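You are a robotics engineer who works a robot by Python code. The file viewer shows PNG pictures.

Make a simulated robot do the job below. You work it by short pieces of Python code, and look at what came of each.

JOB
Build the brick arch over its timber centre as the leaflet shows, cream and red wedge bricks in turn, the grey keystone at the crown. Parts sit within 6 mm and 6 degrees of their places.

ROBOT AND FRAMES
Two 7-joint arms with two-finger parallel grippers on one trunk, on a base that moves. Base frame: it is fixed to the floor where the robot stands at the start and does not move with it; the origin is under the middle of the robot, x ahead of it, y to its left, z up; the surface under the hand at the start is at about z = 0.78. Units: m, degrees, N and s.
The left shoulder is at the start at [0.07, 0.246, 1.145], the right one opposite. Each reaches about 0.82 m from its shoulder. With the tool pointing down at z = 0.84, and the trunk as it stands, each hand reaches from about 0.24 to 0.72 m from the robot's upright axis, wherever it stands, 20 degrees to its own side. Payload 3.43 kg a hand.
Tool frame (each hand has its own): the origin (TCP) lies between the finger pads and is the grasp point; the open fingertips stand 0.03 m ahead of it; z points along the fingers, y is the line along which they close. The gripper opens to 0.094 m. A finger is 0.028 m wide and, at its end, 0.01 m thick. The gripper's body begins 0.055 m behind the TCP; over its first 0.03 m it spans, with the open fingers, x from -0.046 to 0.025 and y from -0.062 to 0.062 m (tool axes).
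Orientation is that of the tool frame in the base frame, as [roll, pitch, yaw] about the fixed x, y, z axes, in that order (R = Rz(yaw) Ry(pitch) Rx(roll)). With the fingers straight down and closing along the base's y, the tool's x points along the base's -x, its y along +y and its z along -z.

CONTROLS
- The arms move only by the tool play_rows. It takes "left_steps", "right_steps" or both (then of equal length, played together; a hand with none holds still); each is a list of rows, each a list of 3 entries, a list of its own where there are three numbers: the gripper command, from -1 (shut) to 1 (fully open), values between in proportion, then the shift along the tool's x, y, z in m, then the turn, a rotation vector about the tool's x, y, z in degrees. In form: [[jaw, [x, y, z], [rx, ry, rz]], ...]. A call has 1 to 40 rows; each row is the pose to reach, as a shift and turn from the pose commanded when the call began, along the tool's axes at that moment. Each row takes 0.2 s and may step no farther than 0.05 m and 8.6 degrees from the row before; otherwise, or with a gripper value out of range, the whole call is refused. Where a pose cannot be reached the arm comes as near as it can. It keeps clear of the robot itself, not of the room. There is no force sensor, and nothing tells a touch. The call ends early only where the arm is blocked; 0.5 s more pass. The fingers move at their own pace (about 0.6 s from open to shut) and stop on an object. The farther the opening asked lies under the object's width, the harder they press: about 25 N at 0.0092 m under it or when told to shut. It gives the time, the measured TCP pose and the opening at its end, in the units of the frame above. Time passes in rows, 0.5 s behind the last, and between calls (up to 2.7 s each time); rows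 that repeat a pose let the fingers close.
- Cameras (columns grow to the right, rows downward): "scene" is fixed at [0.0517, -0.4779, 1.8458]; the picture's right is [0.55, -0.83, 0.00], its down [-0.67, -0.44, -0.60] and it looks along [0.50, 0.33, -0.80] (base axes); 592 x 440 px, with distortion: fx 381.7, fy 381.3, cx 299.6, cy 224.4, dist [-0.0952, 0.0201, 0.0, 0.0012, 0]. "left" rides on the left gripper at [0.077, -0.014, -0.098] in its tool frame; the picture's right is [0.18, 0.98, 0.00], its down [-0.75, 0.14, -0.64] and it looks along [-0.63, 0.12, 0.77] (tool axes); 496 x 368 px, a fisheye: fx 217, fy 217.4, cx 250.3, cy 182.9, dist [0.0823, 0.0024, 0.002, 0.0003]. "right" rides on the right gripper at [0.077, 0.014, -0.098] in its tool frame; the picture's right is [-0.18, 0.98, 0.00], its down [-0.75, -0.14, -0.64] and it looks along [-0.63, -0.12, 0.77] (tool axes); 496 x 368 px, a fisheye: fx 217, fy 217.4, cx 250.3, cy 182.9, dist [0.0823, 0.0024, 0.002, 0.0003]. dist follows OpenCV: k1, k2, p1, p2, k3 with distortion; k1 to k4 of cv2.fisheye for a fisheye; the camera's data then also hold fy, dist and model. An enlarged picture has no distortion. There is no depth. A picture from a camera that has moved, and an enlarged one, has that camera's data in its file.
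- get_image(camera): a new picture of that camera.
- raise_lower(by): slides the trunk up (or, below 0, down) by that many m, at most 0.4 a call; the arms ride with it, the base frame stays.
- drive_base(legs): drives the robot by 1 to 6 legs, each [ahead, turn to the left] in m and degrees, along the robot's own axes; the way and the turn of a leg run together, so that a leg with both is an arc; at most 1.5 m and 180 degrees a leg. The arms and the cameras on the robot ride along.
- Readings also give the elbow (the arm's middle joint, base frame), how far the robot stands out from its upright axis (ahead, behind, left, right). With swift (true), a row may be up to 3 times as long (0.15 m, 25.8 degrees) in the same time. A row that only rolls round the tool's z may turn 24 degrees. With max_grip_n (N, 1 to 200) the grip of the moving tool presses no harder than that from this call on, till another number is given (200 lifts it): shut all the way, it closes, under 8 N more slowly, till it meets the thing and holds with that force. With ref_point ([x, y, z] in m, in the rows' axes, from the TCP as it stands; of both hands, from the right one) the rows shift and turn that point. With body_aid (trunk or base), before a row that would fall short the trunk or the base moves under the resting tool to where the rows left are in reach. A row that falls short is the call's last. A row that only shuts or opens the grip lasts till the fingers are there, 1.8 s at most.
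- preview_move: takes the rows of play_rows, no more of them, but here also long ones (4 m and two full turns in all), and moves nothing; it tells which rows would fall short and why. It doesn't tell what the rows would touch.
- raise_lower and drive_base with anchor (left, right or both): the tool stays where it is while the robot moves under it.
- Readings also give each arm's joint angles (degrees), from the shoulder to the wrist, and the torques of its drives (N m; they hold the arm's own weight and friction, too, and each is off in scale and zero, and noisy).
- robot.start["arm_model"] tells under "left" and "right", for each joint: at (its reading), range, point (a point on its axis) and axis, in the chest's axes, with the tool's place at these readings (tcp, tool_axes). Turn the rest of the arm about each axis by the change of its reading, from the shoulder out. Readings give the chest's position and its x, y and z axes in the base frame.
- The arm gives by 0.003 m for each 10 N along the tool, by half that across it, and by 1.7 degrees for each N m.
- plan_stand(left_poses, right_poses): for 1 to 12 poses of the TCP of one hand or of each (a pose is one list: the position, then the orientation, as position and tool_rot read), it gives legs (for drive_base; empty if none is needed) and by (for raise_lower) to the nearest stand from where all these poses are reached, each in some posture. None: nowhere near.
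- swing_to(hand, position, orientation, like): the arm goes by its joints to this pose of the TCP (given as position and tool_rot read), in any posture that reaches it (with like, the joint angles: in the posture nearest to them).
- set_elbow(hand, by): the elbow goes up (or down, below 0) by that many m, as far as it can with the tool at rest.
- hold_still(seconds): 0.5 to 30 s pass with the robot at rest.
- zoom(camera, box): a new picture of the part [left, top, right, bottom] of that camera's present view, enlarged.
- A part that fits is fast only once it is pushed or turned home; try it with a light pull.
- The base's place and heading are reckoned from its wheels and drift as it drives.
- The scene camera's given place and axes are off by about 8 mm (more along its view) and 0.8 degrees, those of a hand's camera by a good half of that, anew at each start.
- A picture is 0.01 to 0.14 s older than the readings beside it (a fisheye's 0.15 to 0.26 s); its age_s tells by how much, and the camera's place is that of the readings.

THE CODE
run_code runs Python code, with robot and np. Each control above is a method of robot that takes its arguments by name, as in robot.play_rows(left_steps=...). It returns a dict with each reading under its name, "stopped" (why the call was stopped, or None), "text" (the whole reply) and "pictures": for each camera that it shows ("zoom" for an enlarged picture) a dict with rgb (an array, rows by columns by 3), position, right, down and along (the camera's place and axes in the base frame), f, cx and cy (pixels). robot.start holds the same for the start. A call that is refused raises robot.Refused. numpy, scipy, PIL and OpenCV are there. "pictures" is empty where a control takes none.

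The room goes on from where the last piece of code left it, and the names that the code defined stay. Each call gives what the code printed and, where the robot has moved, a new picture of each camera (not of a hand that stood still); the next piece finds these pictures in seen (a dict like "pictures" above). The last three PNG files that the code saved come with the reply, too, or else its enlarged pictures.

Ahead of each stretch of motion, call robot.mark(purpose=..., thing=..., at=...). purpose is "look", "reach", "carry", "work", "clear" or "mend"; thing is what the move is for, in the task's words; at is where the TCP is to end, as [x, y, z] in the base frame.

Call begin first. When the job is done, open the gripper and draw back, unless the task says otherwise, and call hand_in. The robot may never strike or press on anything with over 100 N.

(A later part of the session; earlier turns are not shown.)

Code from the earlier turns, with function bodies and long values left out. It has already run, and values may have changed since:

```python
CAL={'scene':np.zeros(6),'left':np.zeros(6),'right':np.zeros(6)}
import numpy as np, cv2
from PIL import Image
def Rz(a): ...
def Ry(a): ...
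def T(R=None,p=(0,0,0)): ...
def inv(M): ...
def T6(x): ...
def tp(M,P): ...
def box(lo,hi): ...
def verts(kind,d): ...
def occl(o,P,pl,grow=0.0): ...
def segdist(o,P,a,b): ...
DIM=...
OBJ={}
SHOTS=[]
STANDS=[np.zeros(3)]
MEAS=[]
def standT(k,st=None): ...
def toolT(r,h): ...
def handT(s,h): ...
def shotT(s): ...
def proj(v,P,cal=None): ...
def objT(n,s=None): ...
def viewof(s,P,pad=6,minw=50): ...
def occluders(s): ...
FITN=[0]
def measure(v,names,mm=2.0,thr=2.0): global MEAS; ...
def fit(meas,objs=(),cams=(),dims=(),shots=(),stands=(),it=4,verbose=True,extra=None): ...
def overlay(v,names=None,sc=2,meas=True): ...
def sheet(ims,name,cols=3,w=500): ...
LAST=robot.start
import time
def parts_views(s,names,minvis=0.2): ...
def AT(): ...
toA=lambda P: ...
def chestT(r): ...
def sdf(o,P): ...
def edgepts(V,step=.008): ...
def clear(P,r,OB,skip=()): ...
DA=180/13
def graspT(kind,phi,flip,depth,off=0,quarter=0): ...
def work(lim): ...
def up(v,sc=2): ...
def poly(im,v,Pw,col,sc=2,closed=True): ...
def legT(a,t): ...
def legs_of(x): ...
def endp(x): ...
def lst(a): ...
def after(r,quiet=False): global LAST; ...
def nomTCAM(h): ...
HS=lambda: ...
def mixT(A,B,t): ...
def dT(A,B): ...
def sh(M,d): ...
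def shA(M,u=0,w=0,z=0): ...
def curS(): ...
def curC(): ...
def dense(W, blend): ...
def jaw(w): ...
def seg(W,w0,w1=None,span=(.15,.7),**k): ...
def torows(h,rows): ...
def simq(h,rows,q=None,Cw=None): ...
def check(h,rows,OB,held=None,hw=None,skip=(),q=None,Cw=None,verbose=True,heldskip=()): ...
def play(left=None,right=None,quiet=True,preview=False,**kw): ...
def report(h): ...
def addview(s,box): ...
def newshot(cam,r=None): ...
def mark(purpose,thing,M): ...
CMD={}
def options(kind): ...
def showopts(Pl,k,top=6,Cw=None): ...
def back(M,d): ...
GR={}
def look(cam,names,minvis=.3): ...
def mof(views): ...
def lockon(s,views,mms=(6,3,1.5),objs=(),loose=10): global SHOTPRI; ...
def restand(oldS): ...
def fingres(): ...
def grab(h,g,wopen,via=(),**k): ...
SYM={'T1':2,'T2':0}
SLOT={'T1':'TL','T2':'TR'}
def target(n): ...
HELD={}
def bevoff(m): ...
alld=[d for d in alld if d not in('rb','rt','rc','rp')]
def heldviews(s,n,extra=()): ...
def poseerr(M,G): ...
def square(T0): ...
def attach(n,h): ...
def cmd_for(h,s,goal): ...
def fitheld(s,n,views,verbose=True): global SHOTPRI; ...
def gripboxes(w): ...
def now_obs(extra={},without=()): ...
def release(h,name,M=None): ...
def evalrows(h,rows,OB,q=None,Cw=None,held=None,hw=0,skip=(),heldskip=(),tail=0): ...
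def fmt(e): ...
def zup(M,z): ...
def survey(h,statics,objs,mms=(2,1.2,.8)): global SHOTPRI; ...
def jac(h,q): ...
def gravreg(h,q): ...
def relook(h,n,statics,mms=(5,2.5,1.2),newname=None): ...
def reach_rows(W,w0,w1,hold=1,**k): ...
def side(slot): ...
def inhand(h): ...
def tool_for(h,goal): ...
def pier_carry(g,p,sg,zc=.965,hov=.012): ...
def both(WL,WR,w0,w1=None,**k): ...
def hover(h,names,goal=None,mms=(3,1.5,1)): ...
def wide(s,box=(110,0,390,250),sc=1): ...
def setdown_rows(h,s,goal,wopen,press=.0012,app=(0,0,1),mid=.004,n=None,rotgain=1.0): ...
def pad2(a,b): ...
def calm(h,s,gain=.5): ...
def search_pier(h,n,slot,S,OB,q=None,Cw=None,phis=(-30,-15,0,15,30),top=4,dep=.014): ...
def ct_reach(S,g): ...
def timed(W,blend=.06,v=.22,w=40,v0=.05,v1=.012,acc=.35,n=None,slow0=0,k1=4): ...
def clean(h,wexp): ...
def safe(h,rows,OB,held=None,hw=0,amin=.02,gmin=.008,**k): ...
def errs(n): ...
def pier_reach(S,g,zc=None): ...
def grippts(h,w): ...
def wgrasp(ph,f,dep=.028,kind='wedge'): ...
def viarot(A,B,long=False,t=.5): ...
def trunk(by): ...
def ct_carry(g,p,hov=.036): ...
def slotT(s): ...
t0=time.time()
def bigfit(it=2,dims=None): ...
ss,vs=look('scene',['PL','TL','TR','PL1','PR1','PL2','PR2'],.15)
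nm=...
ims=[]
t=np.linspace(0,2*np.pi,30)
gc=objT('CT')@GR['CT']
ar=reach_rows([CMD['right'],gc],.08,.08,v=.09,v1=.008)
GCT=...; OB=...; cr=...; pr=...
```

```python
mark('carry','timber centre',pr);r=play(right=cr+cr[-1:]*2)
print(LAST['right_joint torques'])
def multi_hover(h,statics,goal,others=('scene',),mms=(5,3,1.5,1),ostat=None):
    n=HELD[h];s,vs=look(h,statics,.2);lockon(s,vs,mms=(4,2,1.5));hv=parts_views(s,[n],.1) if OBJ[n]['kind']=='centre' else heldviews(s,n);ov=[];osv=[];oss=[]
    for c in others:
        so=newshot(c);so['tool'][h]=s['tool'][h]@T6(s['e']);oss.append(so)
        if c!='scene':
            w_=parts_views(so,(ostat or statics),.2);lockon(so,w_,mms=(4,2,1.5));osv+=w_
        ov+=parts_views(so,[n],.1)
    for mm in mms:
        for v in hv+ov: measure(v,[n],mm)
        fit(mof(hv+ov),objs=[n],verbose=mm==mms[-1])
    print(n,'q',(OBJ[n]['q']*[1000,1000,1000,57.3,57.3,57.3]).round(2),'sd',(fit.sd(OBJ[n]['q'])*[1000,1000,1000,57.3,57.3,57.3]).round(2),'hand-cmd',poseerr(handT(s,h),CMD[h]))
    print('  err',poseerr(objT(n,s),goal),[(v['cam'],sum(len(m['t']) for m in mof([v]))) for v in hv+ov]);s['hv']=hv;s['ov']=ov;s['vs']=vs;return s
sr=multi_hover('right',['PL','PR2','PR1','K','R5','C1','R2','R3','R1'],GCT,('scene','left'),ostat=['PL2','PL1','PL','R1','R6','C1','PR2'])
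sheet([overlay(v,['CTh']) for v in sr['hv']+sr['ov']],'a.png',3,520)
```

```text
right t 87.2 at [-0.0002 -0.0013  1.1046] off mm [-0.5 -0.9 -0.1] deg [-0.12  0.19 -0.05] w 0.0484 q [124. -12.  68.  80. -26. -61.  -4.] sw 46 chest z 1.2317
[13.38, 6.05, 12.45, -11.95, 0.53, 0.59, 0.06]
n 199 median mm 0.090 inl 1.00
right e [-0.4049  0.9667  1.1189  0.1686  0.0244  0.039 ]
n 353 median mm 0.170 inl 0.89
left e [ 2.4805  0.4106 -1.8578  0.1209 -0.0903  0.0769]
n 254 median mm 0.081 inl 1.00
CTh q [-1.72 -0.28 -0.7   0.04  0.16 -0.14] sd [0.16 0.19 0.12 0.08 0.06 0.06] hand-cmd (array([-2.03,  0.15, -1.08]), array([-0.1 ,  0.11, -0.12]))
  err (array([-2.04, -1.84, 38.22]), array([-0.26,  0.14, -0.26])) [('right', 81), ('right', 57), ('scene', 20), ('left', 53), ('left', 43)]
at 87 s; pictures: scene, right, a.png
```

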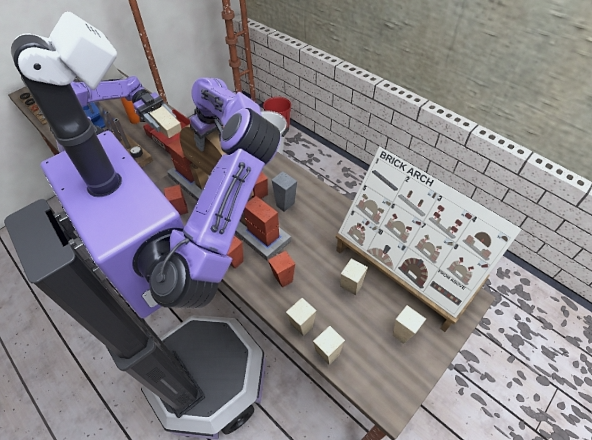

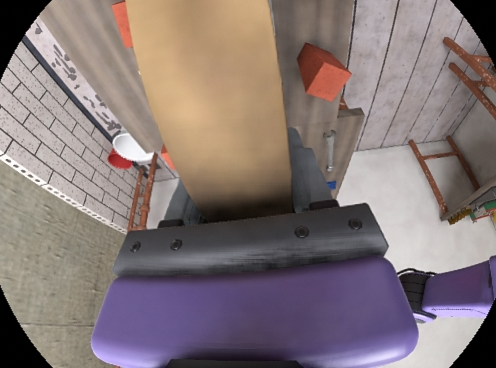

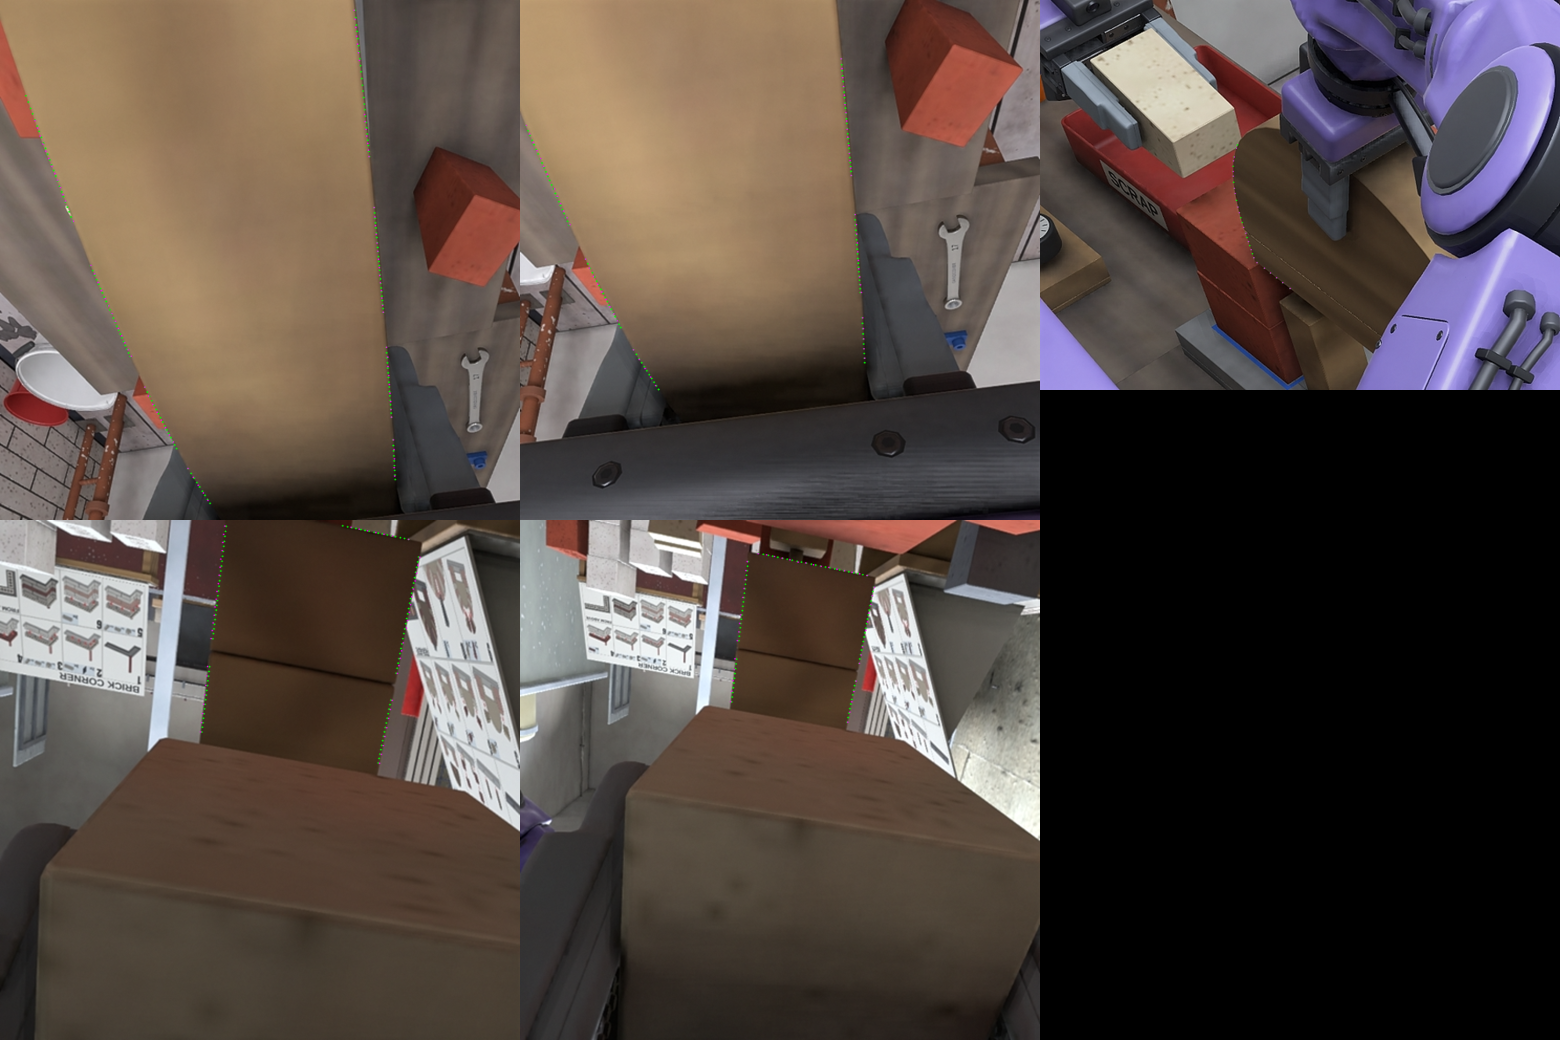

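```python
def visible(s,P,skip):
    o=shotT(s)[:3,3];ok=np.ones(len(P),bool)
    for n,pl,g in occluders(s):
        if n!=skip: ok&=~occl(o,P,pl,min(g,.002))
    S=standT(s['stand']);r=s['r']
    for h,sg in(('left',1),('right',-1)):
        if h==s['cam']: continue
        sh_=tp(S,np.array(r['chest position'])+np.array(r['chest axes']).T@[.07,.246*sg,0]);el=tp(S,r[h+'_elbow']);H=handT(s,h);wr=tp(H,[0,0,-.19])
        ok&=(segdist(o,P,sh_,el)>.058)&(segdist(o,P,el,wr)>.045)&(segdist(o,P,wr,tp(H,[0,0,-.11]))>.045)&(segdist(o,P,wr,tp(H,[.09,0,-.11]))>.025)
    return ok
def joint(h,statics,goal,others=('scene','left'),mms=(2.5,1.5,1),ostat=None,M0=None):
    # pose of the held part as a free body, from all cameras at once
    k=HELD[h];n='tmp%d'%len(SHOTS);OBJ[n]=dict(kind=OBJ[k]['kind'],mode='free',T0=np.eye(4),q=np.zeros(6),pri=np.array([.003,.003,.003,.01,.01,.01]));OBJ[k]['gone']=True
    s=newshot(h);OBJ[n]['T0']=objT(k,s);FITN[0]+=1
    vs=parts_views(s,statics,.2);lockon(s,vs,mms=(4,2,1.5));OBJ[n]['T0']=objT(k,s);FITN[0]+=1;ids=[s['id']];hv=parts_views(s,[n],.1)
    for c in others:
        so=newshot(c)
        if c!='scene': w_=parts_views(so,ostat or statics,.2);lockon(so,w_,mms=(4,2,1.5));vs+=w_;ids.append(so['id'])
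        hv+=parts_views(so,[n],.1)
    for mm in mms:
        for v in hv: measure(v,[n],mm)
        fit(mof(hv+vs),objs=[n],shots=ids,verbose=mm==mms[-1])
    M=objT(n);OBJ[n]['gone']=True;OBJ[k]['gone']=False
    print('err',poseerr(M,goal),'sd',(fit.sd(OBJ[n]['q'])*[1000,1000,1000,57.3,57.3,57.3]).round(2),'vs inhand',poseerr(M,objT(k,s)),[(v['cam'],sum(len(m['t']) for m in mof([v]))) for v in hv])
    s['hv']=hv;s['tmp']=n;return M,s
ST_R=['PL','PR2','PR1','K','R5','C1','R2','R3','R1','R6'];ST_L=['PL2','PL1','PL','R1','R6','C1','PR2']
M,s=joint('right',ST_R,GCT,ostat=ST_L)
e,a=poseerr(M,GCT)
if np.abs(e[:2]).max()<4 and 35<e[2]<42:
    G=sh(GCT,[0,0,.0325]);g=G@inv(M)@CMD['right'];rows=seg([CMD['right'],g],0,v=.02,v0=.01,v1=.005,n=3)
    mark('carry','timber centre',pr);r=play(right=rows+rows[-1:])
    M,s=joint('right',ST_R,GCT,ostat=ST_L)
sheet([overlay(v,[s['tmp'],'PL2']) for v in s['hv'][2:]],'a.png',2,600)
```

```text
n 212 median mm 0.113 inl 0.99
right e [-0.8061  0.5381  1.3594  0.0873  0.1127  0.0636]
n 335 median mm 0.211 inl 0.84
left e [ 2.0097  0.2467 -0.7105 -0.0057 -0.0266 -0.0055]
n 824 median mm 0.103 inl 0.94
err (array([-1.57, -1.54, 38.15]), array([-0.19,  0.31, -0.09])) sd [0.18 0.21 0.15 0.08 0.07 0.07] vs inhand (array([-0.09,  0.38,  0.17]), array([ 0.04, -0.01,  0.1 ])) [('right', 85), ('right', 61), ('scene', 33), ('left', 54), ('left', 44)]
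right t 88.3 at [0.0011 0.0008 1.0982] off mm [ 0.   0.2 -0.9] deg [-0.01  0.21 -0.05] w 0.0484 q [124. -13.  67.  81. -27. -60.  -4.] sw 46 chest z 1.2317
n 250 median mm 0.104 inl 0.97
right e [-0.2411  0.7567  0.0334  0.2112  0.0461  0.0896]
n 348 median mm 0.177 inl 0.89
left e [ 2.3619  0.4448 -1.72    0.0451 -0.0369  0.0573]
n 859 median mm 0.116 inl 0.93
err (array([-0.5 ,  0.64, 33.63]), array([ 0.15,  0.02, -0.14])) sd [0.18 0.21 0.15 0.08 0.07 0.07] vs inhand (array([-0.17,  0.46,  0.18]), array([0.12, 0.03, 0.07])) [('right', 79), ('right', 58), ('scene', 32), ('left', 54), ('left', 38)]
at 88 s; pictures: scene, right, a.png
```

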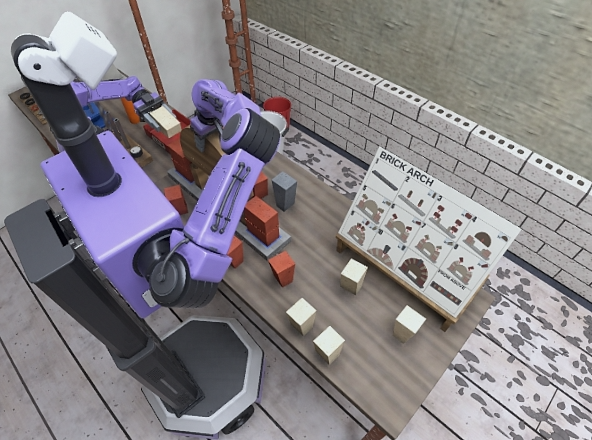

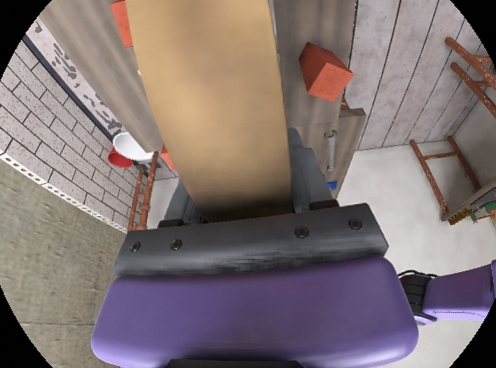

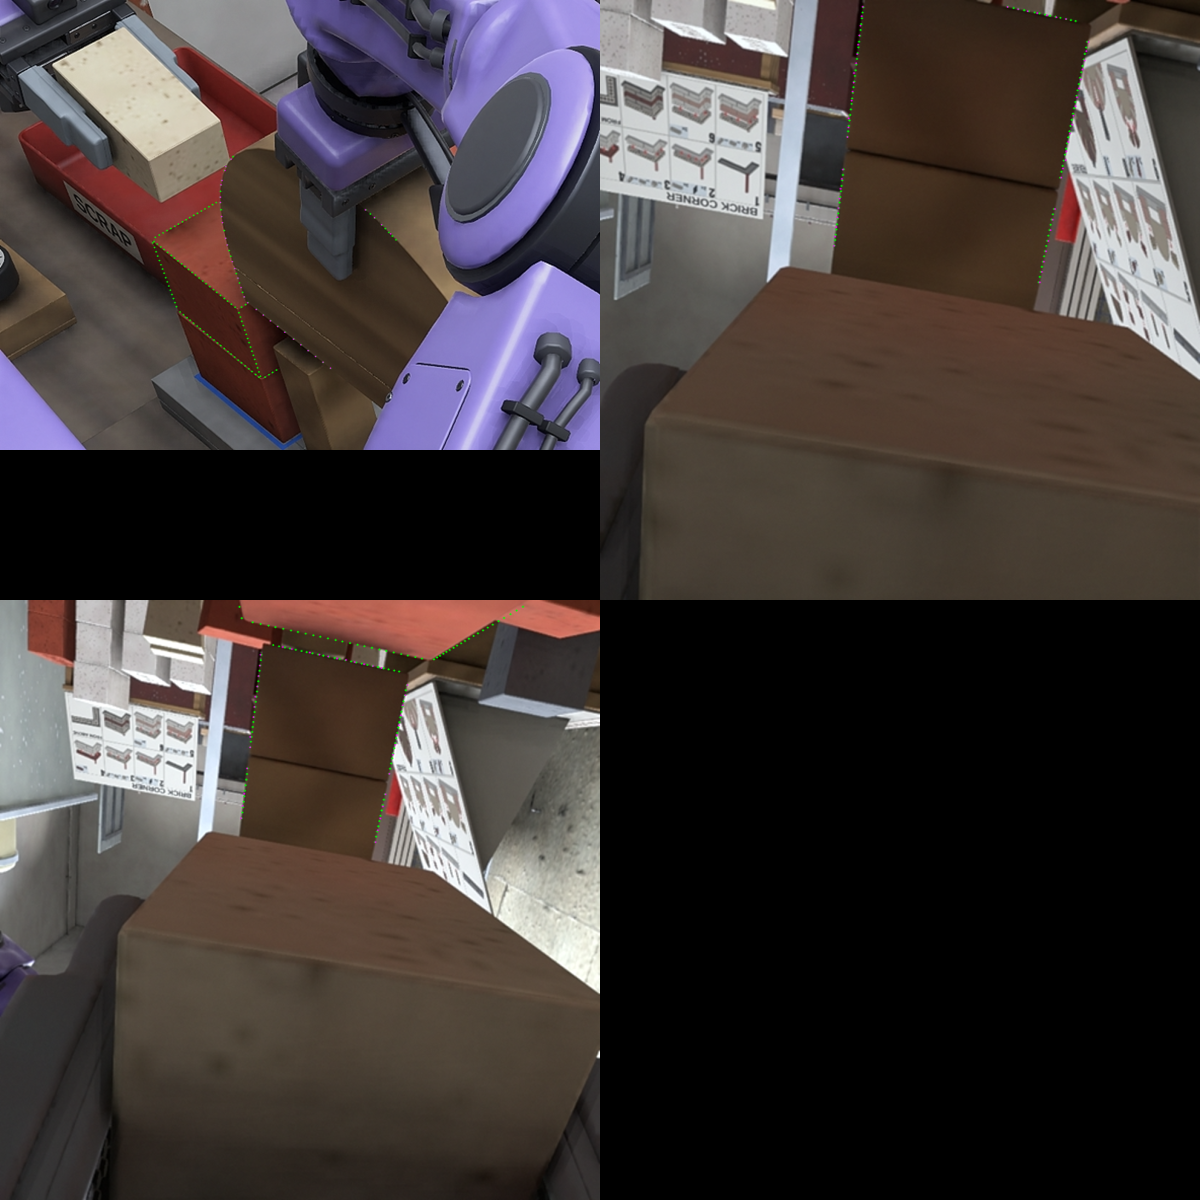

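```python
e,a=poseerr(M,GCT);base=shA(CMD['right'],u=-.8*e[0]/1000,w=-.8*e[1]/1000,z=-e[2]/1000)
rows=seg([CMD['right'],sh(base,[0,0,.032]),sh(base,[0,0,.009])],0,blend=.001,v=.022,v0=.006,v1=.008,acc=.05)
mark('carry','timber centre',base);r=play(right=rows);print(LAST['right_joint torques'])
off=(curS()@toolT(LAST,'right'))[2,3]-CMD['right'][2,3]
if off<.002:
    rows=seg([CMD['right'],sh(base,[0,0,-.003])],0,v=.022,v0=.012,v1=.008,acc=.05)
    r=play(right=rows+rows[-1:]);print(LAST['right_joint torques'])
M,s=joint('right',ST_R,GCT,ostat=ST_L)
sheet([overlay(v,[s['tmp'],'PL2']) for v in s['hv'][2:4]],'a.png',2,600)
```

```text
right t 90.2 at [-0.0012  0.0015  1.0743] off mm [-2.6  1.3 -0.2] deg [-0.01  0.21 -0.05] w 0.0484 q [122. -14.  65.  81. -29. -56.  -5.] sw 46 chest z 1.2317
[12.7, 5.73, 11.72, -11.32, 0.31, 0.78, 0.08]
right t 91.3 at [0.0015 0.0005 1.0658] off mm [0.1 0.4 3.3] deg [-0.01  0.21 -0.05] w 0.0484 q [121. -14.  64.  81. -29. -55.  -6.] sw 46 chest z 1.2309
[10.74, 5.42, 7.75, -8.07, 0.11, 0.2, 0.0]
n 328 median mm 0.120 inl 1.00
right e [0.0928 0.7793 0.2083 0.0565 0.0073 0.0637]
n 337 median mm 0.193 inl 0.88
left e [ 1.9124  1.8516 -1.804   0.1592 -0.0765 -0.0489]
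n 827 median mm 0.143 inl 0.93
err (array([0.01, 0.05, 0.25]), array([ 0.1 ,  0.04, -0.14])) sd [0.22 0.28 0.15 0.1  0.25 0.08] vs inhand (array([-0.24, -0.08,  0.21]), array([0.08, 0.03, 0.07])) [('right', 82), ('right', 54), ('scene', 26)]
at 91 s; pictures: scene, right, a.png
```

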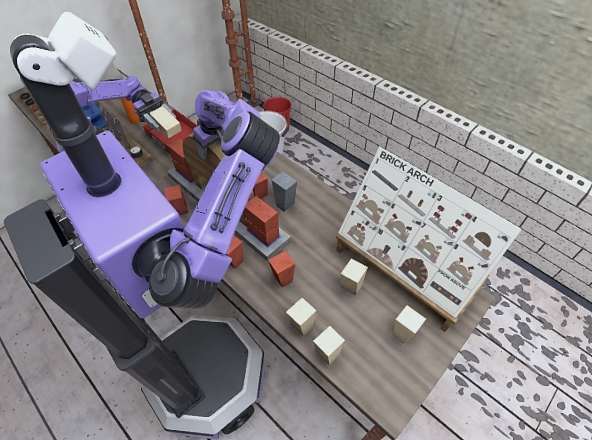

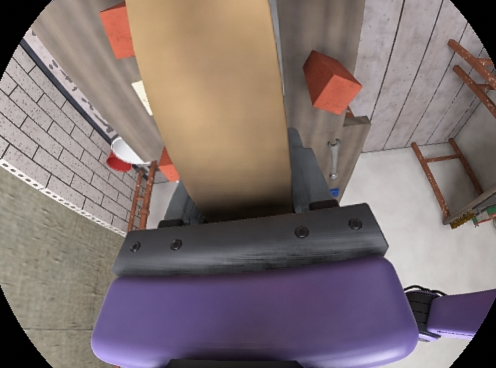

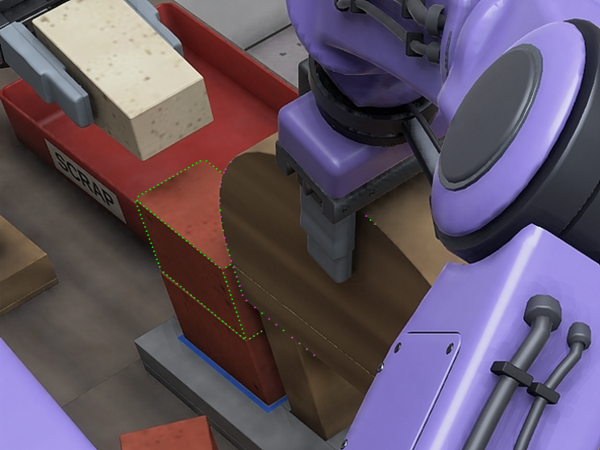

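```python
up_=sh(CMD['right'],[0,0,.002]);mark('clear','timber centre',up_);r=play(right=[(up_,0),(up_,.084)])
release('right','CTp',M);OBJ['CTp']['pri']=np.array([.001,.001,.0005,.005,.002,.005])
s,vs=look('right',ST_R,.2);lockon(s,vs);calm('right',s)
lib9=r'''
HA=np.radians(DA/2)
def prevslot(slot): return 'P%s2'%slot[1] if slot[2]=='1' else 'W%s%d'%(slot[1],int(slot[2])-1)
def seatdirs(slot):
    # radial (outward) and the normal of the bed face, in world axes
    P=objT('PL')[:3,:3]
    if slot=='K': return np.array([0,0,1.]),np.array([0,0,1.])
    sg=side(slot);i=int(slot[2]);a=np.radians((i-.5)*DA);b=np.radians((i-1)*DA)
    return P@[sg*np.cos(a),0,np.sin(a)],P@[-sg*np.sin(b),0,np.cos(b)]
def wgrasp(ph,f,dep=.028,kind='wedge'): return graspT(kind,ph,f,dep,.008*np.sin(np.radians(ph)))
def topheight(OB,a,b,rad):
    # highest obstacle near the ground track a-b
    best=.78
    for n,o in OB.items():
        if n in('table','table2','leaflet'): continue
        for t in np.linspace(0,1,9):
            p=a[:3,3]*(1-t)+b[:3,3]*t;zs=np.arange(.8,1.26,.02);d=sdf(o,np.c_[np.full(len(zs),p[0]),np.full(len(zs),p[1]),zs])
            k=np.where(d<rad)[0]
            if len(k): best=max(best,zs[k[-1]]-np.sqrt(max(rad**2-0,0))*0+0-(rad-.01 if True else 0)*0 if False else zs[k[-1]]-d[k[-1]])
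    return best
def hoverpose(p,slot,n=.012,r=.004): rad,nr=seatdirs(slot);return sh(p,rad*r+nr*n)
def w_carry(g,p,slot,via=(),lift=.13):
    rad,nr=seatdirs(slot);return [g,sh(g,[0,0,lift])]+list(via)+[sh(p,rad*.05+nr*.05),hoverpose(p,slot)]
def w_reach(S,g,via=(),out=.075): return [S,back(S,out)]+list(via)+[back(g,.105),g]
def heldclear(rows,kind,G,OB,skip=()):
    HP=tp(inv(G),edgepts(verts(kind,DIM),.012));return [clear(tp(M,HP),np.zeros(1),OB,skip) for M,w in rows]
def search_w(h,n,slot,S,OB,rvia=lambda a,b:[],cvia=lambda a,b:[],q=None,Cw=None,phis=(-40,-30,-15,0,15,30,40),top=4,dep=.028,OB2=None,out=.075,lift=.13,maxrot=150):
    res=[];kind=OBJ[n]['kind'];OB2=OB2 or OB;OB2={k:v for k,v in OB2.items() if k!=n};Cw=curC() if Cw is None else Cw
    for ph in phis:
        for f in(0,1):
            G=wgrasp(ph,f,dep,kind);g=objT(n)@G;P,r=grippts(h,.082)
            if clear(tp(g,P),r,OB)[0]<.006 or dT(S,g)[1]>maxrot+15: continue
            e1=None
            for sy in(0,2):
                p=slotT(slot)@T(Rz(90*sy))@G
                if p[2,2]>.05 or dT(g,p)[1]>maxrot+20 or clear(tp(p,P),r,OB2)[0]<.005: continue
                if e1 is None: e1=evalrows(h,seg(w_reach(S,g,rvia(back(S,out),back(g,.105)),out),.082,blend=.04),OB,q,Cw)
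                if e1['err']>.001: break
                rows=seg(w_carry(g,p,slot,cvia(sh(g,[0,0,lift]),p),lift),0,blend=.05);e2=evalrows(h,rows+[(p,0)],OB2,e1['Q'][-1],Cw,hw=.06)
                if e2['err']>.001: continue
                hc=min(heldclear(rows[2:-3],kind,G,OB2),key=lambda x:x[0])
                cost=e1['trav']+e2['trav']+8*(max(0,e1['dq']-10)+max(0,e2['dq']-10))+5000*max(0,.04-min(e1['ca'][0],e2['ca'][0]))+10000*max(0,.008-min(e1['cg'][0],e2['cg'][0]))
                res.append((cost,ph,f,sy,e1,e2,inv(AT())@p,hc))
    res.sort(key=lambda x:x[0])
    for o in res[:top]: print(n,slot,o[1:4],'cost %d'%o[0],'x',o[6][:3,0].round(2),'z',o[6][:3,2].round(2),'held %.3f %s'%o[7]);print('    ',fmt(o[4]));print('    ',fmt(o[5]))
    return res
def atA(M,u=None,w=None,z=None):
    p=toA(M[:3,3]);p=[p[0] if u is None else u,p[1] if w is None else w,p[2] if z is None else z];M=M.copy();M[:3,3]=tp(AT(),p);return M
'''
open('lib9.py','w').write(lib9);exec(lib9)
OB=now_obs()
rv1=lambda a,b:[atA(mixT(a,b,.35),u=.0,w=-.28,z=1.12)]
for n in('C3','C4'): search_w('right',n,'WR1',CMD['right'],OB,rvia=rv1,top=3)
Image.fromarray(np.zeros((8,8,3),np.uint8)).save('z.png')
```

```text
right t 92.7 at [0.0015 0.0012 1.0658] off mm [0.1 1.1 1.3] deg [-0.11  0.31 -0.11] w 0.0845 q [121. -14.  64.  81. -29. -55.  -6.] sw 46 chest z 1.2307
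n 296 median mm 0.116 inl 1.00
right e [0.603  0.9173 0.1721 0.1031 0.032  0.0936]
C3 WR1 (0, 0, 2) cost 658 x [0.   0.12 0.99] z [ 0.    0.99 -0.12] held 0.030 CTp
     n21 err0.000 mg10 dq7 tr306 q4 82 arm 0.131 leaflet hand 0.011 C3 q [115, 30, 15, 93, -44, -38, 22]
     n23 err0.000 mg36 dq9 tr353 q4 92 arm 0.110 R4 hand 0.010 PR2 q [92, 39, 45, 104, 51, -50, 43]
C3 WR1 (-15, 0, 2) cost 797 x [0.   0.37 0.93] z [-0.    0.93 -0.37] held 0.030 CTp
     n21 err0.000 mg10 dq9 tr400 q4 82 arm 0.154 CTp hand 0.011 C3 q [120, 27, 5, 103, -70, -10, 36]
     n23 err0.000 mg29 dq11 tr368 q4 105 arm 0.152 R4 hand 0.006 PR2 q [99, 40, 46, 110, 30, -32, 57]
C3 WR1 (-15, 1, 2) cost 830 x [-0.   -0.37 -0.93] z [-0.    0.93 -0.37] held 0.030 CTp
     n22 err0.000 mg10 dq12 tr471 q4 82 arm 0.147 C3 hand 0.011 C3 q [95, 62, 50, 103, -93, -49, -133]
     n23 err0.000 mg31 dq10 tr318 q4 105 arm 0.145 R4 hand 0.006 PR2 q [83, 48, 65, 110, -5, -31, -97]
C4 WR1 (40, 0, 0) cost 727 x [-0.   -0.73 -0.68] z [ 0.    0.68 -0.73] held 0.027 CTp
     n24 err0.000 mg10 dq6 tr358 q4 82 arm 0.123 C3 hand 0.011 C4 q [107, 39, 15, 84, -90, -62, -24]
     n20 err0.000 mg24 dq8 tr310 q4 87 arm 0.132 leaflet hand 0.002 PR2 q [107, 37, 51, 115, -41, -27, -49]
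C4 WR1 (30, 0, 0) cost 757 x [-0.  -0.6 -0.8] z [ 0.   0.8 -0.6] held 0.027 CTp
     n24 err0.000 mg10 dq7 tr377 q4 82 arm 0.135 leaflet hand 0.011 C4 q [108, 48, 21, 83, -86, -59, -38]
     n20 err0.000 mg26 dq8 tr330 q4 85 arm 0.144 leaflet hand 0.003 PR2 q [98, 43, 56, 114, -29, -26, -68]
C4 WR1 (15, 0, 0) cost 792 x [-0.   -0.37 -0.93] z [ 0.    0.93 -0.37] held 0.028 CTp
     n24 err0.000 mg10 dq8 tr405 q4 78 arm 0.146 C4 hand 0.011 C4 q [105, 56, 30, 78, -71, -57, -61]
     n20 err0.000 mg29 dq8 tr366 q4 80 arm 0.145 R4 hand 0.006 PR2 q [84, 48, 64, 110, -4, -31, -98]
at 93 s; pictures: scene, right, z.png
```

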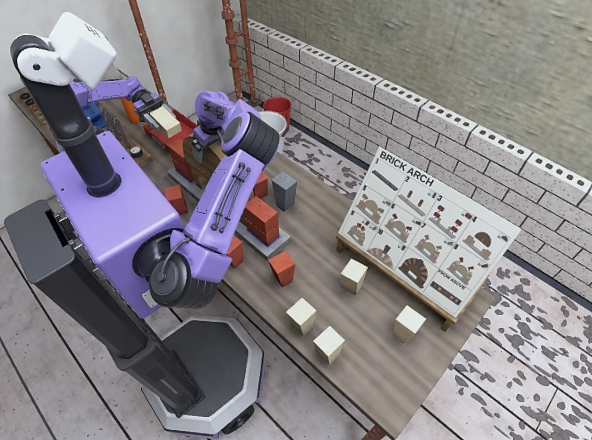

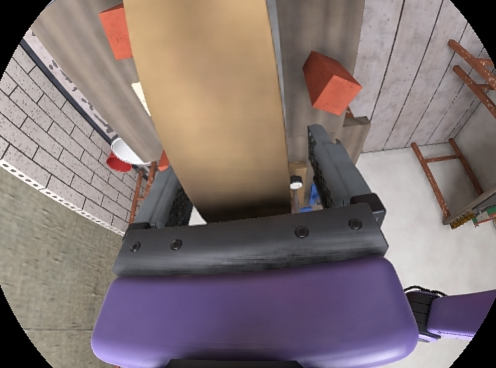

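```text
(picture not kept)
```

```python
SLOT['C3']='WR1';SYM['C3']=2;GR['C3']=wgrasp(0,0);gr=objT('C3')@GR['C3'];S=CMD['right']
ar=reach_rows(w_reach(S,gr,rv1(back(S,.075),back(gr,.105))),.084,.084,blend=[0,.03,.12,.035,0],v1=.008,k1=1.0)
pl=tool_for('left',target('C2'));rad,nr=seatdirs('WL1')
cl=seg([CMD['left'],sh(pl,rad*.015+nr*.028),hoverpose(pl,'WL1')],0,blend=.015,v=.08)
check('right',ar,OB,hw=.062);check('left',cl,OB,held=('wedge',inhand('left')),hw=.06);play(left=cl,right=ar,preview=True)
```

```text
right 26 rows; ikerr 0.0000; margin 10 (j2 row 0); q4min 82; maxdq 8; swivel [46. 43. 42. 33. 29. 29.] qend [115.  30.  15.  93. -44. -38.  22.]
   arm min 0.1305 leaflet row 23 | 99 99 99 99 99 99 99 99 99 99 99 99 99 99 99 99 99 99 99 99 99 99 99 99 99 99
   hand min 0.0009 C3 row 25 | 17 17 22 27 38 58 80 99 99 99 99 99 91 77 66 46 26 14 12 11 11 11 11 11 11 0
left 6 rows; ikerr 0.0000; margin 44 (j6 row 0); q4min 73; maxdq 4; swivel [65. 65. 64. 63. 62. 62.] qend [  72.   92.   72.   80.   25. -108.  -91.]
   arm min 0.0826 rods row 5 | 90 89 88 85 83 82
   hand min 0.0206 PL2 row 5 | 48 47 40 29 23 20
   held min 0.0069 CTp row 5 | 46 39 25 13 9 6
every row is in reach
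at 93 s; pictures: scene
```

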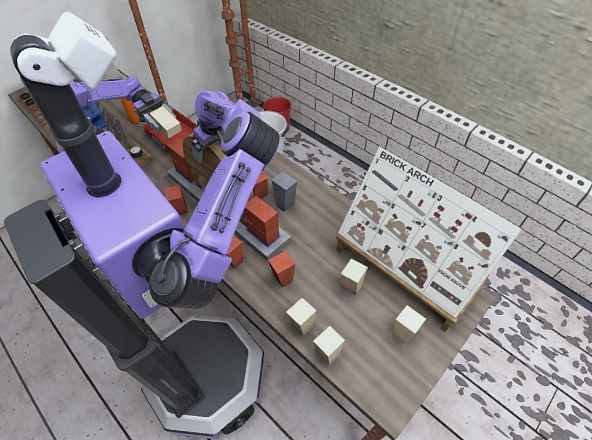

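```python
mark('reach','cream wedge brick',gr);r=play(left=cl,right=ar)
if clean('right',.0603): attach('C3','right')
def scene_survey(names,fitnames,mms=(2,1.2),extra=()):
    ss,vs=look('scene',list(names),.12)
    for mm in mms:
        for v in vs: measure(v,[v['for']],mm)
        fit([m for m in MEAS if m['o'] in fitnames],objs=list(fitnames),verbose=mm==mms[-1])
    for n in fitnames: print(n,errs(n))
    ss['vs']=vs;return ss
def errs(n):
    G=slotT('CT' if n=='CTp' else 'K' if n=='Kp' else n);M=objT(n);G=G@T(Rz(180*(np.trace(G[:3,:3].T@M[:3,:3])<1)));return poseerr(M,G)
ss=scene_survey(['PL','TL','TR','PL1','PR1','PL2','PR2','CTp'],['TL','TR','PL1','PR1','PL2','PR2','CTp'])
M,s=joint('left',['PL2','PL1','PL','R1','R6','C1','CTp','R2'],target('C2'),others=('scene',))
sheet([overlay(v) for v in s['hv']]+[overlay(v) for v in ss['vs'] if v['for']=='CTp'],'a.png',2,600)
```

```text
left t 98.8 at [-0.0017  0.2342  0.9813] off mm [-1.7 -1.5  1.1] deg [-0.11 -0.18  0.34] w 0.0603 q [  73.   92.   71.   80.   25. -108.  -92.] sw 62 chest z 1.2311
right t 98.8 at [ 0.0595 -0.5417  0.8511] off mm [-0.8 -0.7  1. ] deg [-0.05  0.3  -0.1 ] w 0.0606 q [114.  30.  16.  93. -44. -39.  22.] sw 29 chest z 1.2311
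n 3285 median mm 0.101 inl 0.97
TL (array([0.23, 0.12, 0.16]), array([ 0.48, -0.1 ,  0.05]))
TR (array([0.63, 0.38, 0.19]), array([ 0.3 , -0.08, -0.27]))
PL1 (array([-0.27,  0.34,  0.14]), array([ 0.26, -0.15,  0.09]))
PR1 (array([-0.43,  0.24, -0.08]), array([ 0.23, -0.28, -0.23]))
PL2 (array([ 0.07, -0.76,  0.29]), array([ 0.17,  0.1 , -0.39]))
PR2 (array([ 0.68, -0.14,  0.15]), array([-0.09, -0.09, -0.07]))
CTp (array([ 0.71, -0.31,  0.43]), array([ 0.07,  0.  , -0.05]))
n 293 median mm 0.062 inl 0.98
left e [ 1.2244  0.82   -0.6311  0.1064  0.0974 -0.013 ]
n 476 median mm 0.107 inl 0.98
err (array([-0.8 ,  4.91, 11.97]), array([-0.05, -0.28, -0.12])) sd [0.15 0.15 0.17 0.11 0.1  0.16] vs inhand (array([-0.41,  0.28,  0.06]), array([-0.19, -0.09, -0.26])) [('left', 103), ('scene', 80)]
at 99 s; pictures: scene, right, left, a.png
```

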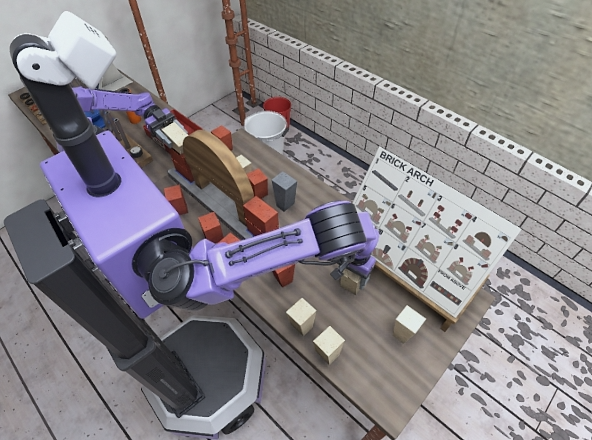

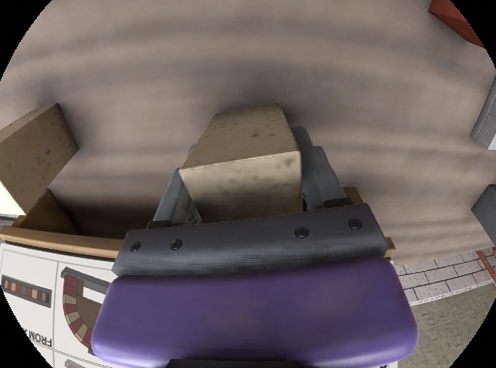

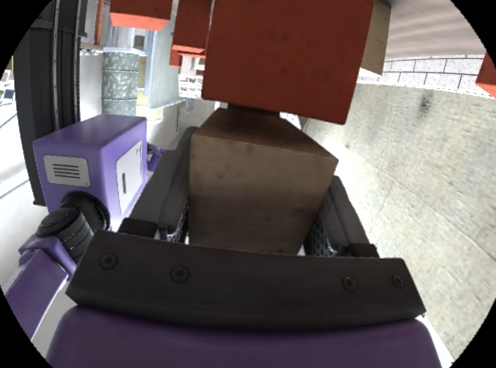

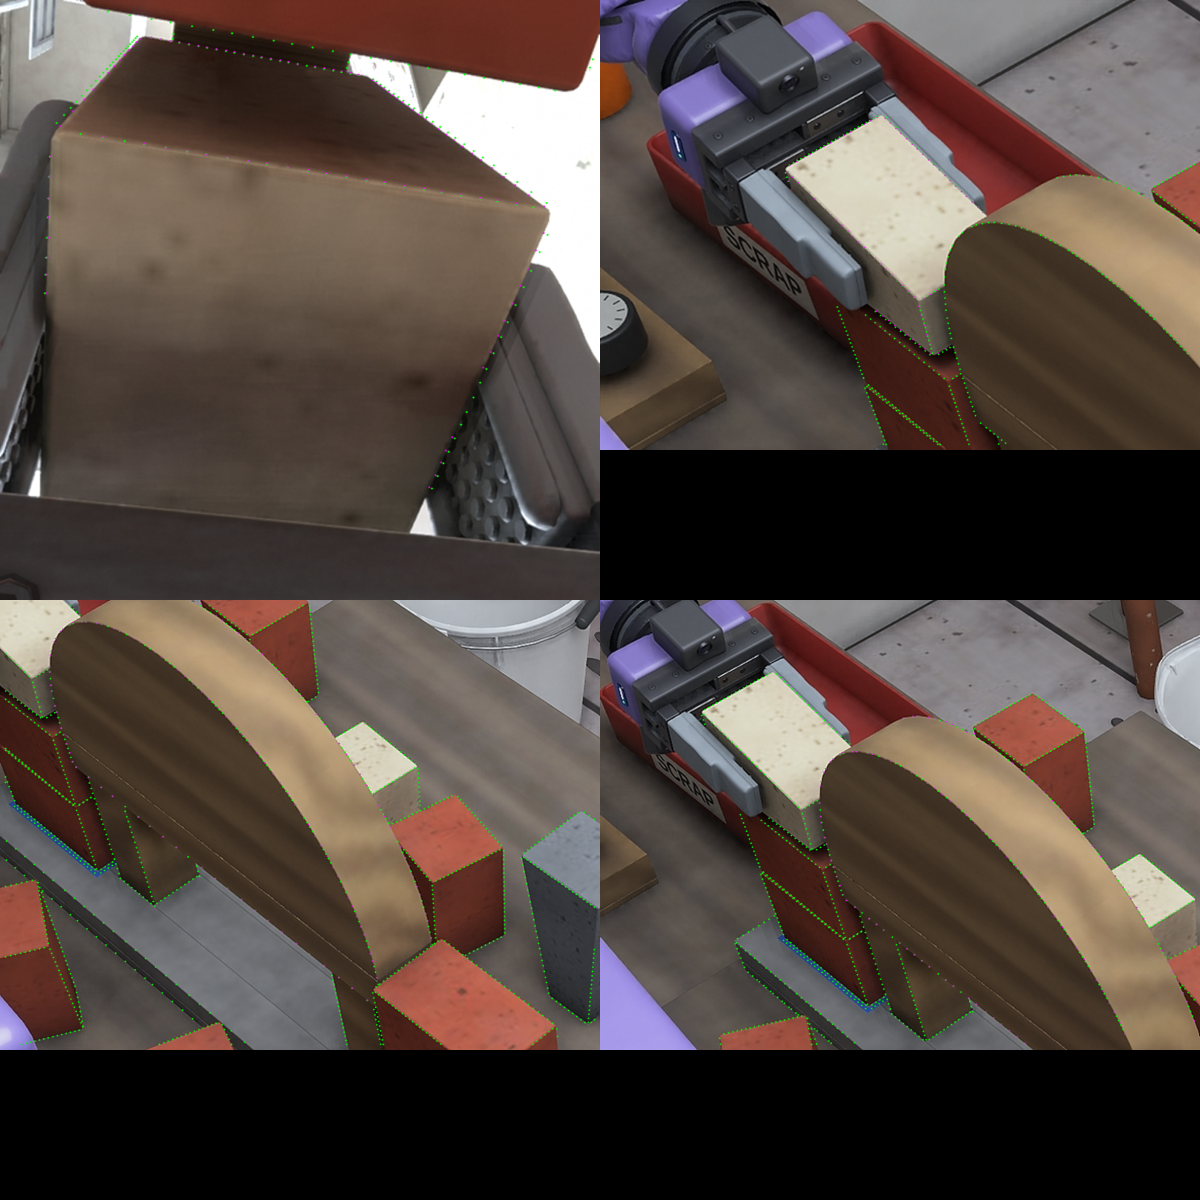

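```python
def archC():
    c=tp(objT('CTp'),[0,0,DIM['cs']-.0005]);return tp(inv(objT('PL')),c)
def bedface(name,sg):
    # point and normal (plate frame) of the face on which the next wedge lies
    M=inv(objT('PL'))@objT(name)
    if name[0]=='P': return tp(M,[0,0,DIM['Hp']]),np.array([0,0,1.])
    a=np.arctan((DIM['wo']-DIM['wi'])/2/DIM['Lw']);best=None
    for s_ in(1,-1):
        p=tp(M,[s_*(DIM['wo']+DIM['wi'])/4,0,DIM['Lw']/2]);n=M[:3,:3]@[s_*np.cos(a),0,-np.sin(a)];c=M[:3,2]
        if (c[0]*n[2]-c[2]*n[0])*sg>0: best=(p,n)
    p,n=best;n=n*[1,0,1];return p,n/np.linalg.norm(n)
def seat(slot,sym,r0=.1590,u0=.0003):
    sg=side(slot);p,n=bedface(prevslot(slot),sg);C=archC();b=np.arctan2(-sg*n[0],n[2]);ha=np.arctan((DIM['wo']-DIM['wi'])/2/DIM['Lw']);a=b+ha
    R=Ry(sg*(90-np.degrees(a)));rad=R[:,2];face=R@[sg*(DIM['wo']+DIM['wi'])/4,0,DIM['Lw']/2]
    A_=np.array([[n[0],n[2]],[rad[0],rad[2]]]);o=np.linalg.solve(A_,[n@(p-face),r0+rad@C])
    G=objT('PL')@T(R,(o[0],-u0,o[1]))@T(Rz(90*sym));print(slot,'seat vs nominal',poseerr(G,slotT(slot)@T(Rz(90*sym))));return G
def set_rows(h,M,goal,slot,wopen=.084,press=.0012,rotgain=.8):
    rad,nr=seatdirs(slot);g=goal.copy();g[:3,:3]=mixT(M,goal,rotgain)[:3,:3];G=g@inv(M)@CMD[h]
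    rows=seg([CMD[h],sh(G,nr*.004+rad*.0003),sh(G,-nr*press)],0,blend=.002,v=.03,v0=.02,v1=.006,w=8)
    return rows+rows[-1:]+[(rows[-1][0],wopen)]
gL=seat('WL1',0);rl=set_rows('left',M,gL,'WL1')
mark('carry','cream wedge brick',rl[-1][0]);r=play(left=rl)
release('left','WL1',gL)
def survey2(h,statics,n,others=('scene',),mms=(2.5,1.5,1)):
    s,vs=look(h,statics,.2);lockon(s,vs,mms=(4,2,1.5));hv=parts_views(s,[n],.1);ids=[s['id']]
    for c in others:
        so=newshot(c)
        if c!='scene': w_=parts_views(so,statics,.2);lockon(so,w_,mms=(4,2,1.5));vs+=w_;ids.append(so['id'])
        hv+=parts_views(so,[n],.1)
    for mm in mms:
        for v in hv: measure(v,[n],mm)
        fit(mof(hv+vs),objs=[n],shots=ids,verbose=mm==mms[-1])
    print(n,'err',errs(n),'vs aim',(OBJ[n]['q']*[1000,1000,1000,57.3,57.3,57.3]).round(2),[(v['cam'],sum(len(m['t']) for m in mof([v]))) for v in hv]);s['hv']=hv;return s
s=survey2('left',['PL2','PL1','PL','R1','R6','C1','CTp','R2'],'WL1');calm('left',s)
sheet([overlay(v) for v in s['hv']],'a.png',2,550)
```

```text
WL1 seat vs nominal (array([ 0.3 , -0.06, -0.45]), array([0.19, 0.  , 0.  ]))
left t 101.1 at [-0.0001  0.2322  0.9673] off mm [-1.1  1.6  0.4] deg [ 0.1  -0.17  0.17] w 0.0847 q [  72.   91.   70.   79.   25. -106.  -94.] sw 60 chest z 1.2311
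n 287 median mm 0.070 inl 0.94
left e [ 1.1408 -0.0107  0.4562  0.0749 -0.0548  0.0151]
n 425 median mm 0.081 inl 0.94
WL1 err (array([-0.59,  0.41,  0.02]), array([-0.11, -0.03, -0.27])) vs aim [-0.4   0.89  0.53  0.26  0.3  -0.06] [('left', 54), ('scene', 84)]
at 101 s; pictures: scene, left, a.png
```

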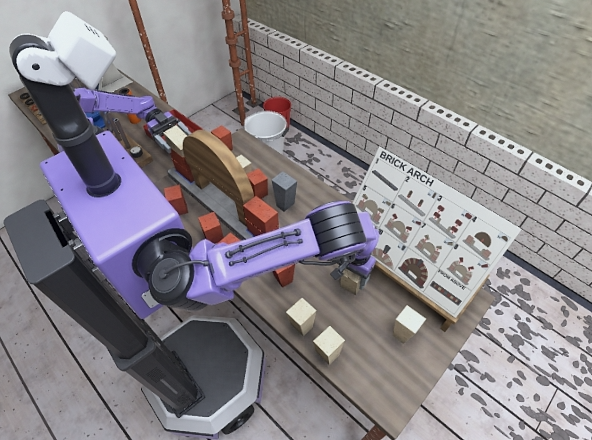

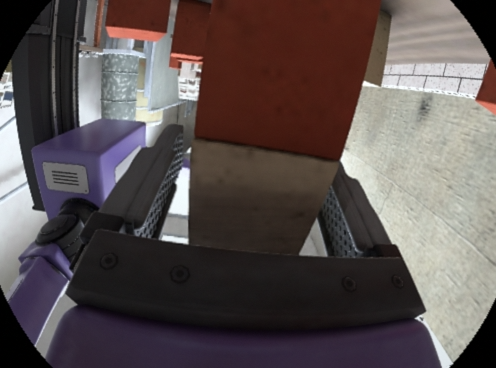

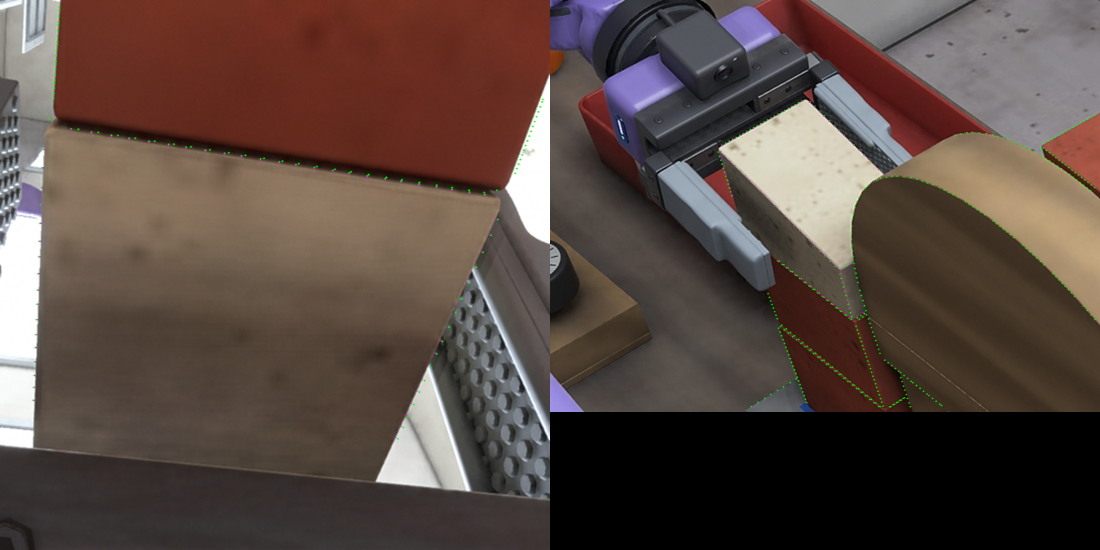

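```python
def bedface(name,sg):
    M=inv(objT('PL'))@objT(name)
    if name[0]=='P': return tp(M,[0,0,DIM['Hp']+.0003]),np.array([0,0,1.])
    a=HA;best=None
    for s_ in(1,-1):
        p=tp(M,[s_*WMID/2,0,DIM['Lw']/2]);n=M[:3,:3]@[s_*np.cos(a),0,-np.sin(a)];c=M[:3,2]
        if (c[0]*n[2]-c[2]*n[0])*sg>0: best=(p,n)
    p,n=best;n=n*[1,0,1];return p,n/np.linalg.norm(n)
WMID=.0506
def seat(slot,sym,r0=.1590,u0=.0003):
    sg=side(slot);p,n=bedface(prevslot(slot),sg);C=archC();b=np.arctan2(-sg*n[0],n[2]);a=b+HA
    R=Ry(sg*(90-np.degrees(a)));rad=R[:,2];face=R@[sg*WMID/2,0,DIM['Lw']/2]
    A_=np.array([[n[0],n[2]],[rad[0],rad[2]]]);o=np.linalg.solve(A_,[n@(p-face),r0+rad@C])
    G=objT('PL')@T(R,(o[0],-u0,o[1]))@T(Rz(90*sym));print(slot,'seat vs nominal',poseerr(G,slotT(slot)@T(Rz(90*sym))));return G
OB=now_obs();OBn=now_obs({'WR1':('wedge',slotT('WR1'))})
rvL=lambda a,b:[atA(mixT(a,b,.55),u=.13,w=.24,z=1.01)]
cvL=lambda a,p:[atA(mixT(a,p,.4),u=.14,w=.24,z=1.05)]
o=search_w('left','R5','WL2',CMD['left'],OBn,rvia=rvL,cvia=cvL,top=4,dep=.024,phis=(-40,-30,-20,0,20,30,40),maxrot=170)
pr=tool_for('right',seat('WR1',2));cr=seg(w_carry(CMD['right'],pr,'WR1'),0,blend=[0,.05,.04,0],k1=1.5)
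check('right',cr,OB,held=('wedge',inhand('right')),hw=.06)
```

```text
R5 WL2 (20, 1, 0) cost 1057 x [ 0.    0.01 -1.  ] z [-0.   -1.   -0.01] held 0.021 WL1
     n17 err0.000 mg44 dq12 tr351 q4 64 arm 0.008 CTp hand -0.006 WL1 q [81, 46, 70, 87, -60, -61, -46]
     n20 err0.000 mg42 dq11 tr380 q4 66 arm 0.016 CTp hand 0.004 WL1 q [77, 91, 67, 81, 42, -118, -87]
R5 WL2 (0, 1, 0) cost 1146 x [ 0.    0.35 -0.94] z [-0.   -0.94 -0.35] held 0.020 WL1
     n19 err0.000 mg44 dq12 tr401 q4 66 arm -0.001 CTp hand -0.009 WL1 q [83, 38, 69, 89, -75, -76, -21]
     n20 err0.000 mg43 dq9 tr353 q4 79 arm 0.006 CTp hand 0.011 WL1 q [88, 100, 68, 91, 11, -102, -81]
R5 WL2 (20, 0, 0) cost 1436 x [-0.   -0.01  1.  ] z [-0.   -1.   -0.01] held 0.021 WL1
     n28 err0.000 mg32 dq16 tr610 q4 67 arm -0.001 CTp hand -0.010 WL1 q [72, 47, 82, 87, -65, -68, 137]
     n20 err0.000 mg27 dq11 tr385 q4 66 arm 0.006 CTp hand 0.004 WL1 q [64, 91, 79, 81, 42, -118, 93]
R5 WL2 (20, 0, 2) cost 1537 x [ 0.    0.65 -0.76] z [ 0.   -0.76 -0.65] held 0.030 CTp
     n28 err0.000 mg32 dq16 tr610 q4 67 arm -0.001 CTp hand -0.010 WL1 q [72, 47, 82, 87, -65, -68, 137]
     n29 err0.000 mg27 dq13 tr469 q4 89 arm 0.007 CTp hand 0.005 WL1 q [83, 104, 82, 101, -13, -94, -71]
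WR1 seat vs nominal (array([ 0.3 , -0.55,  0.06]), array([0., 0., 0.]))
right 23 rows; ikerr 0.0000; margin 36 (j4 row 18); q4min 92; maxdq 9; swivel [30. 36. 40. 45. 53. 60.] qend [ 95.  40.  44. 105.  51. -51.  44.]
   arm min 0.1225 R4 row 22 | 99 99 99 99 99 99 99 99 99 99 99 99 99 99 99 99 99 99 99 99 99 99 99
   hand min 0.0235 PR2 row 22 | 26 37 49 71 83 89 87 85 83 82 82 82 83 83 74 66 59 56 51 41 31 26 23
   held min 0.0067 CTp row 22 | 16 29 34 49 63 74 82 78 69 67 64 64 53 41 35 33 41 44 40 27 15 9 6
at 101 s; pictures: none, as the robot has not moved
```

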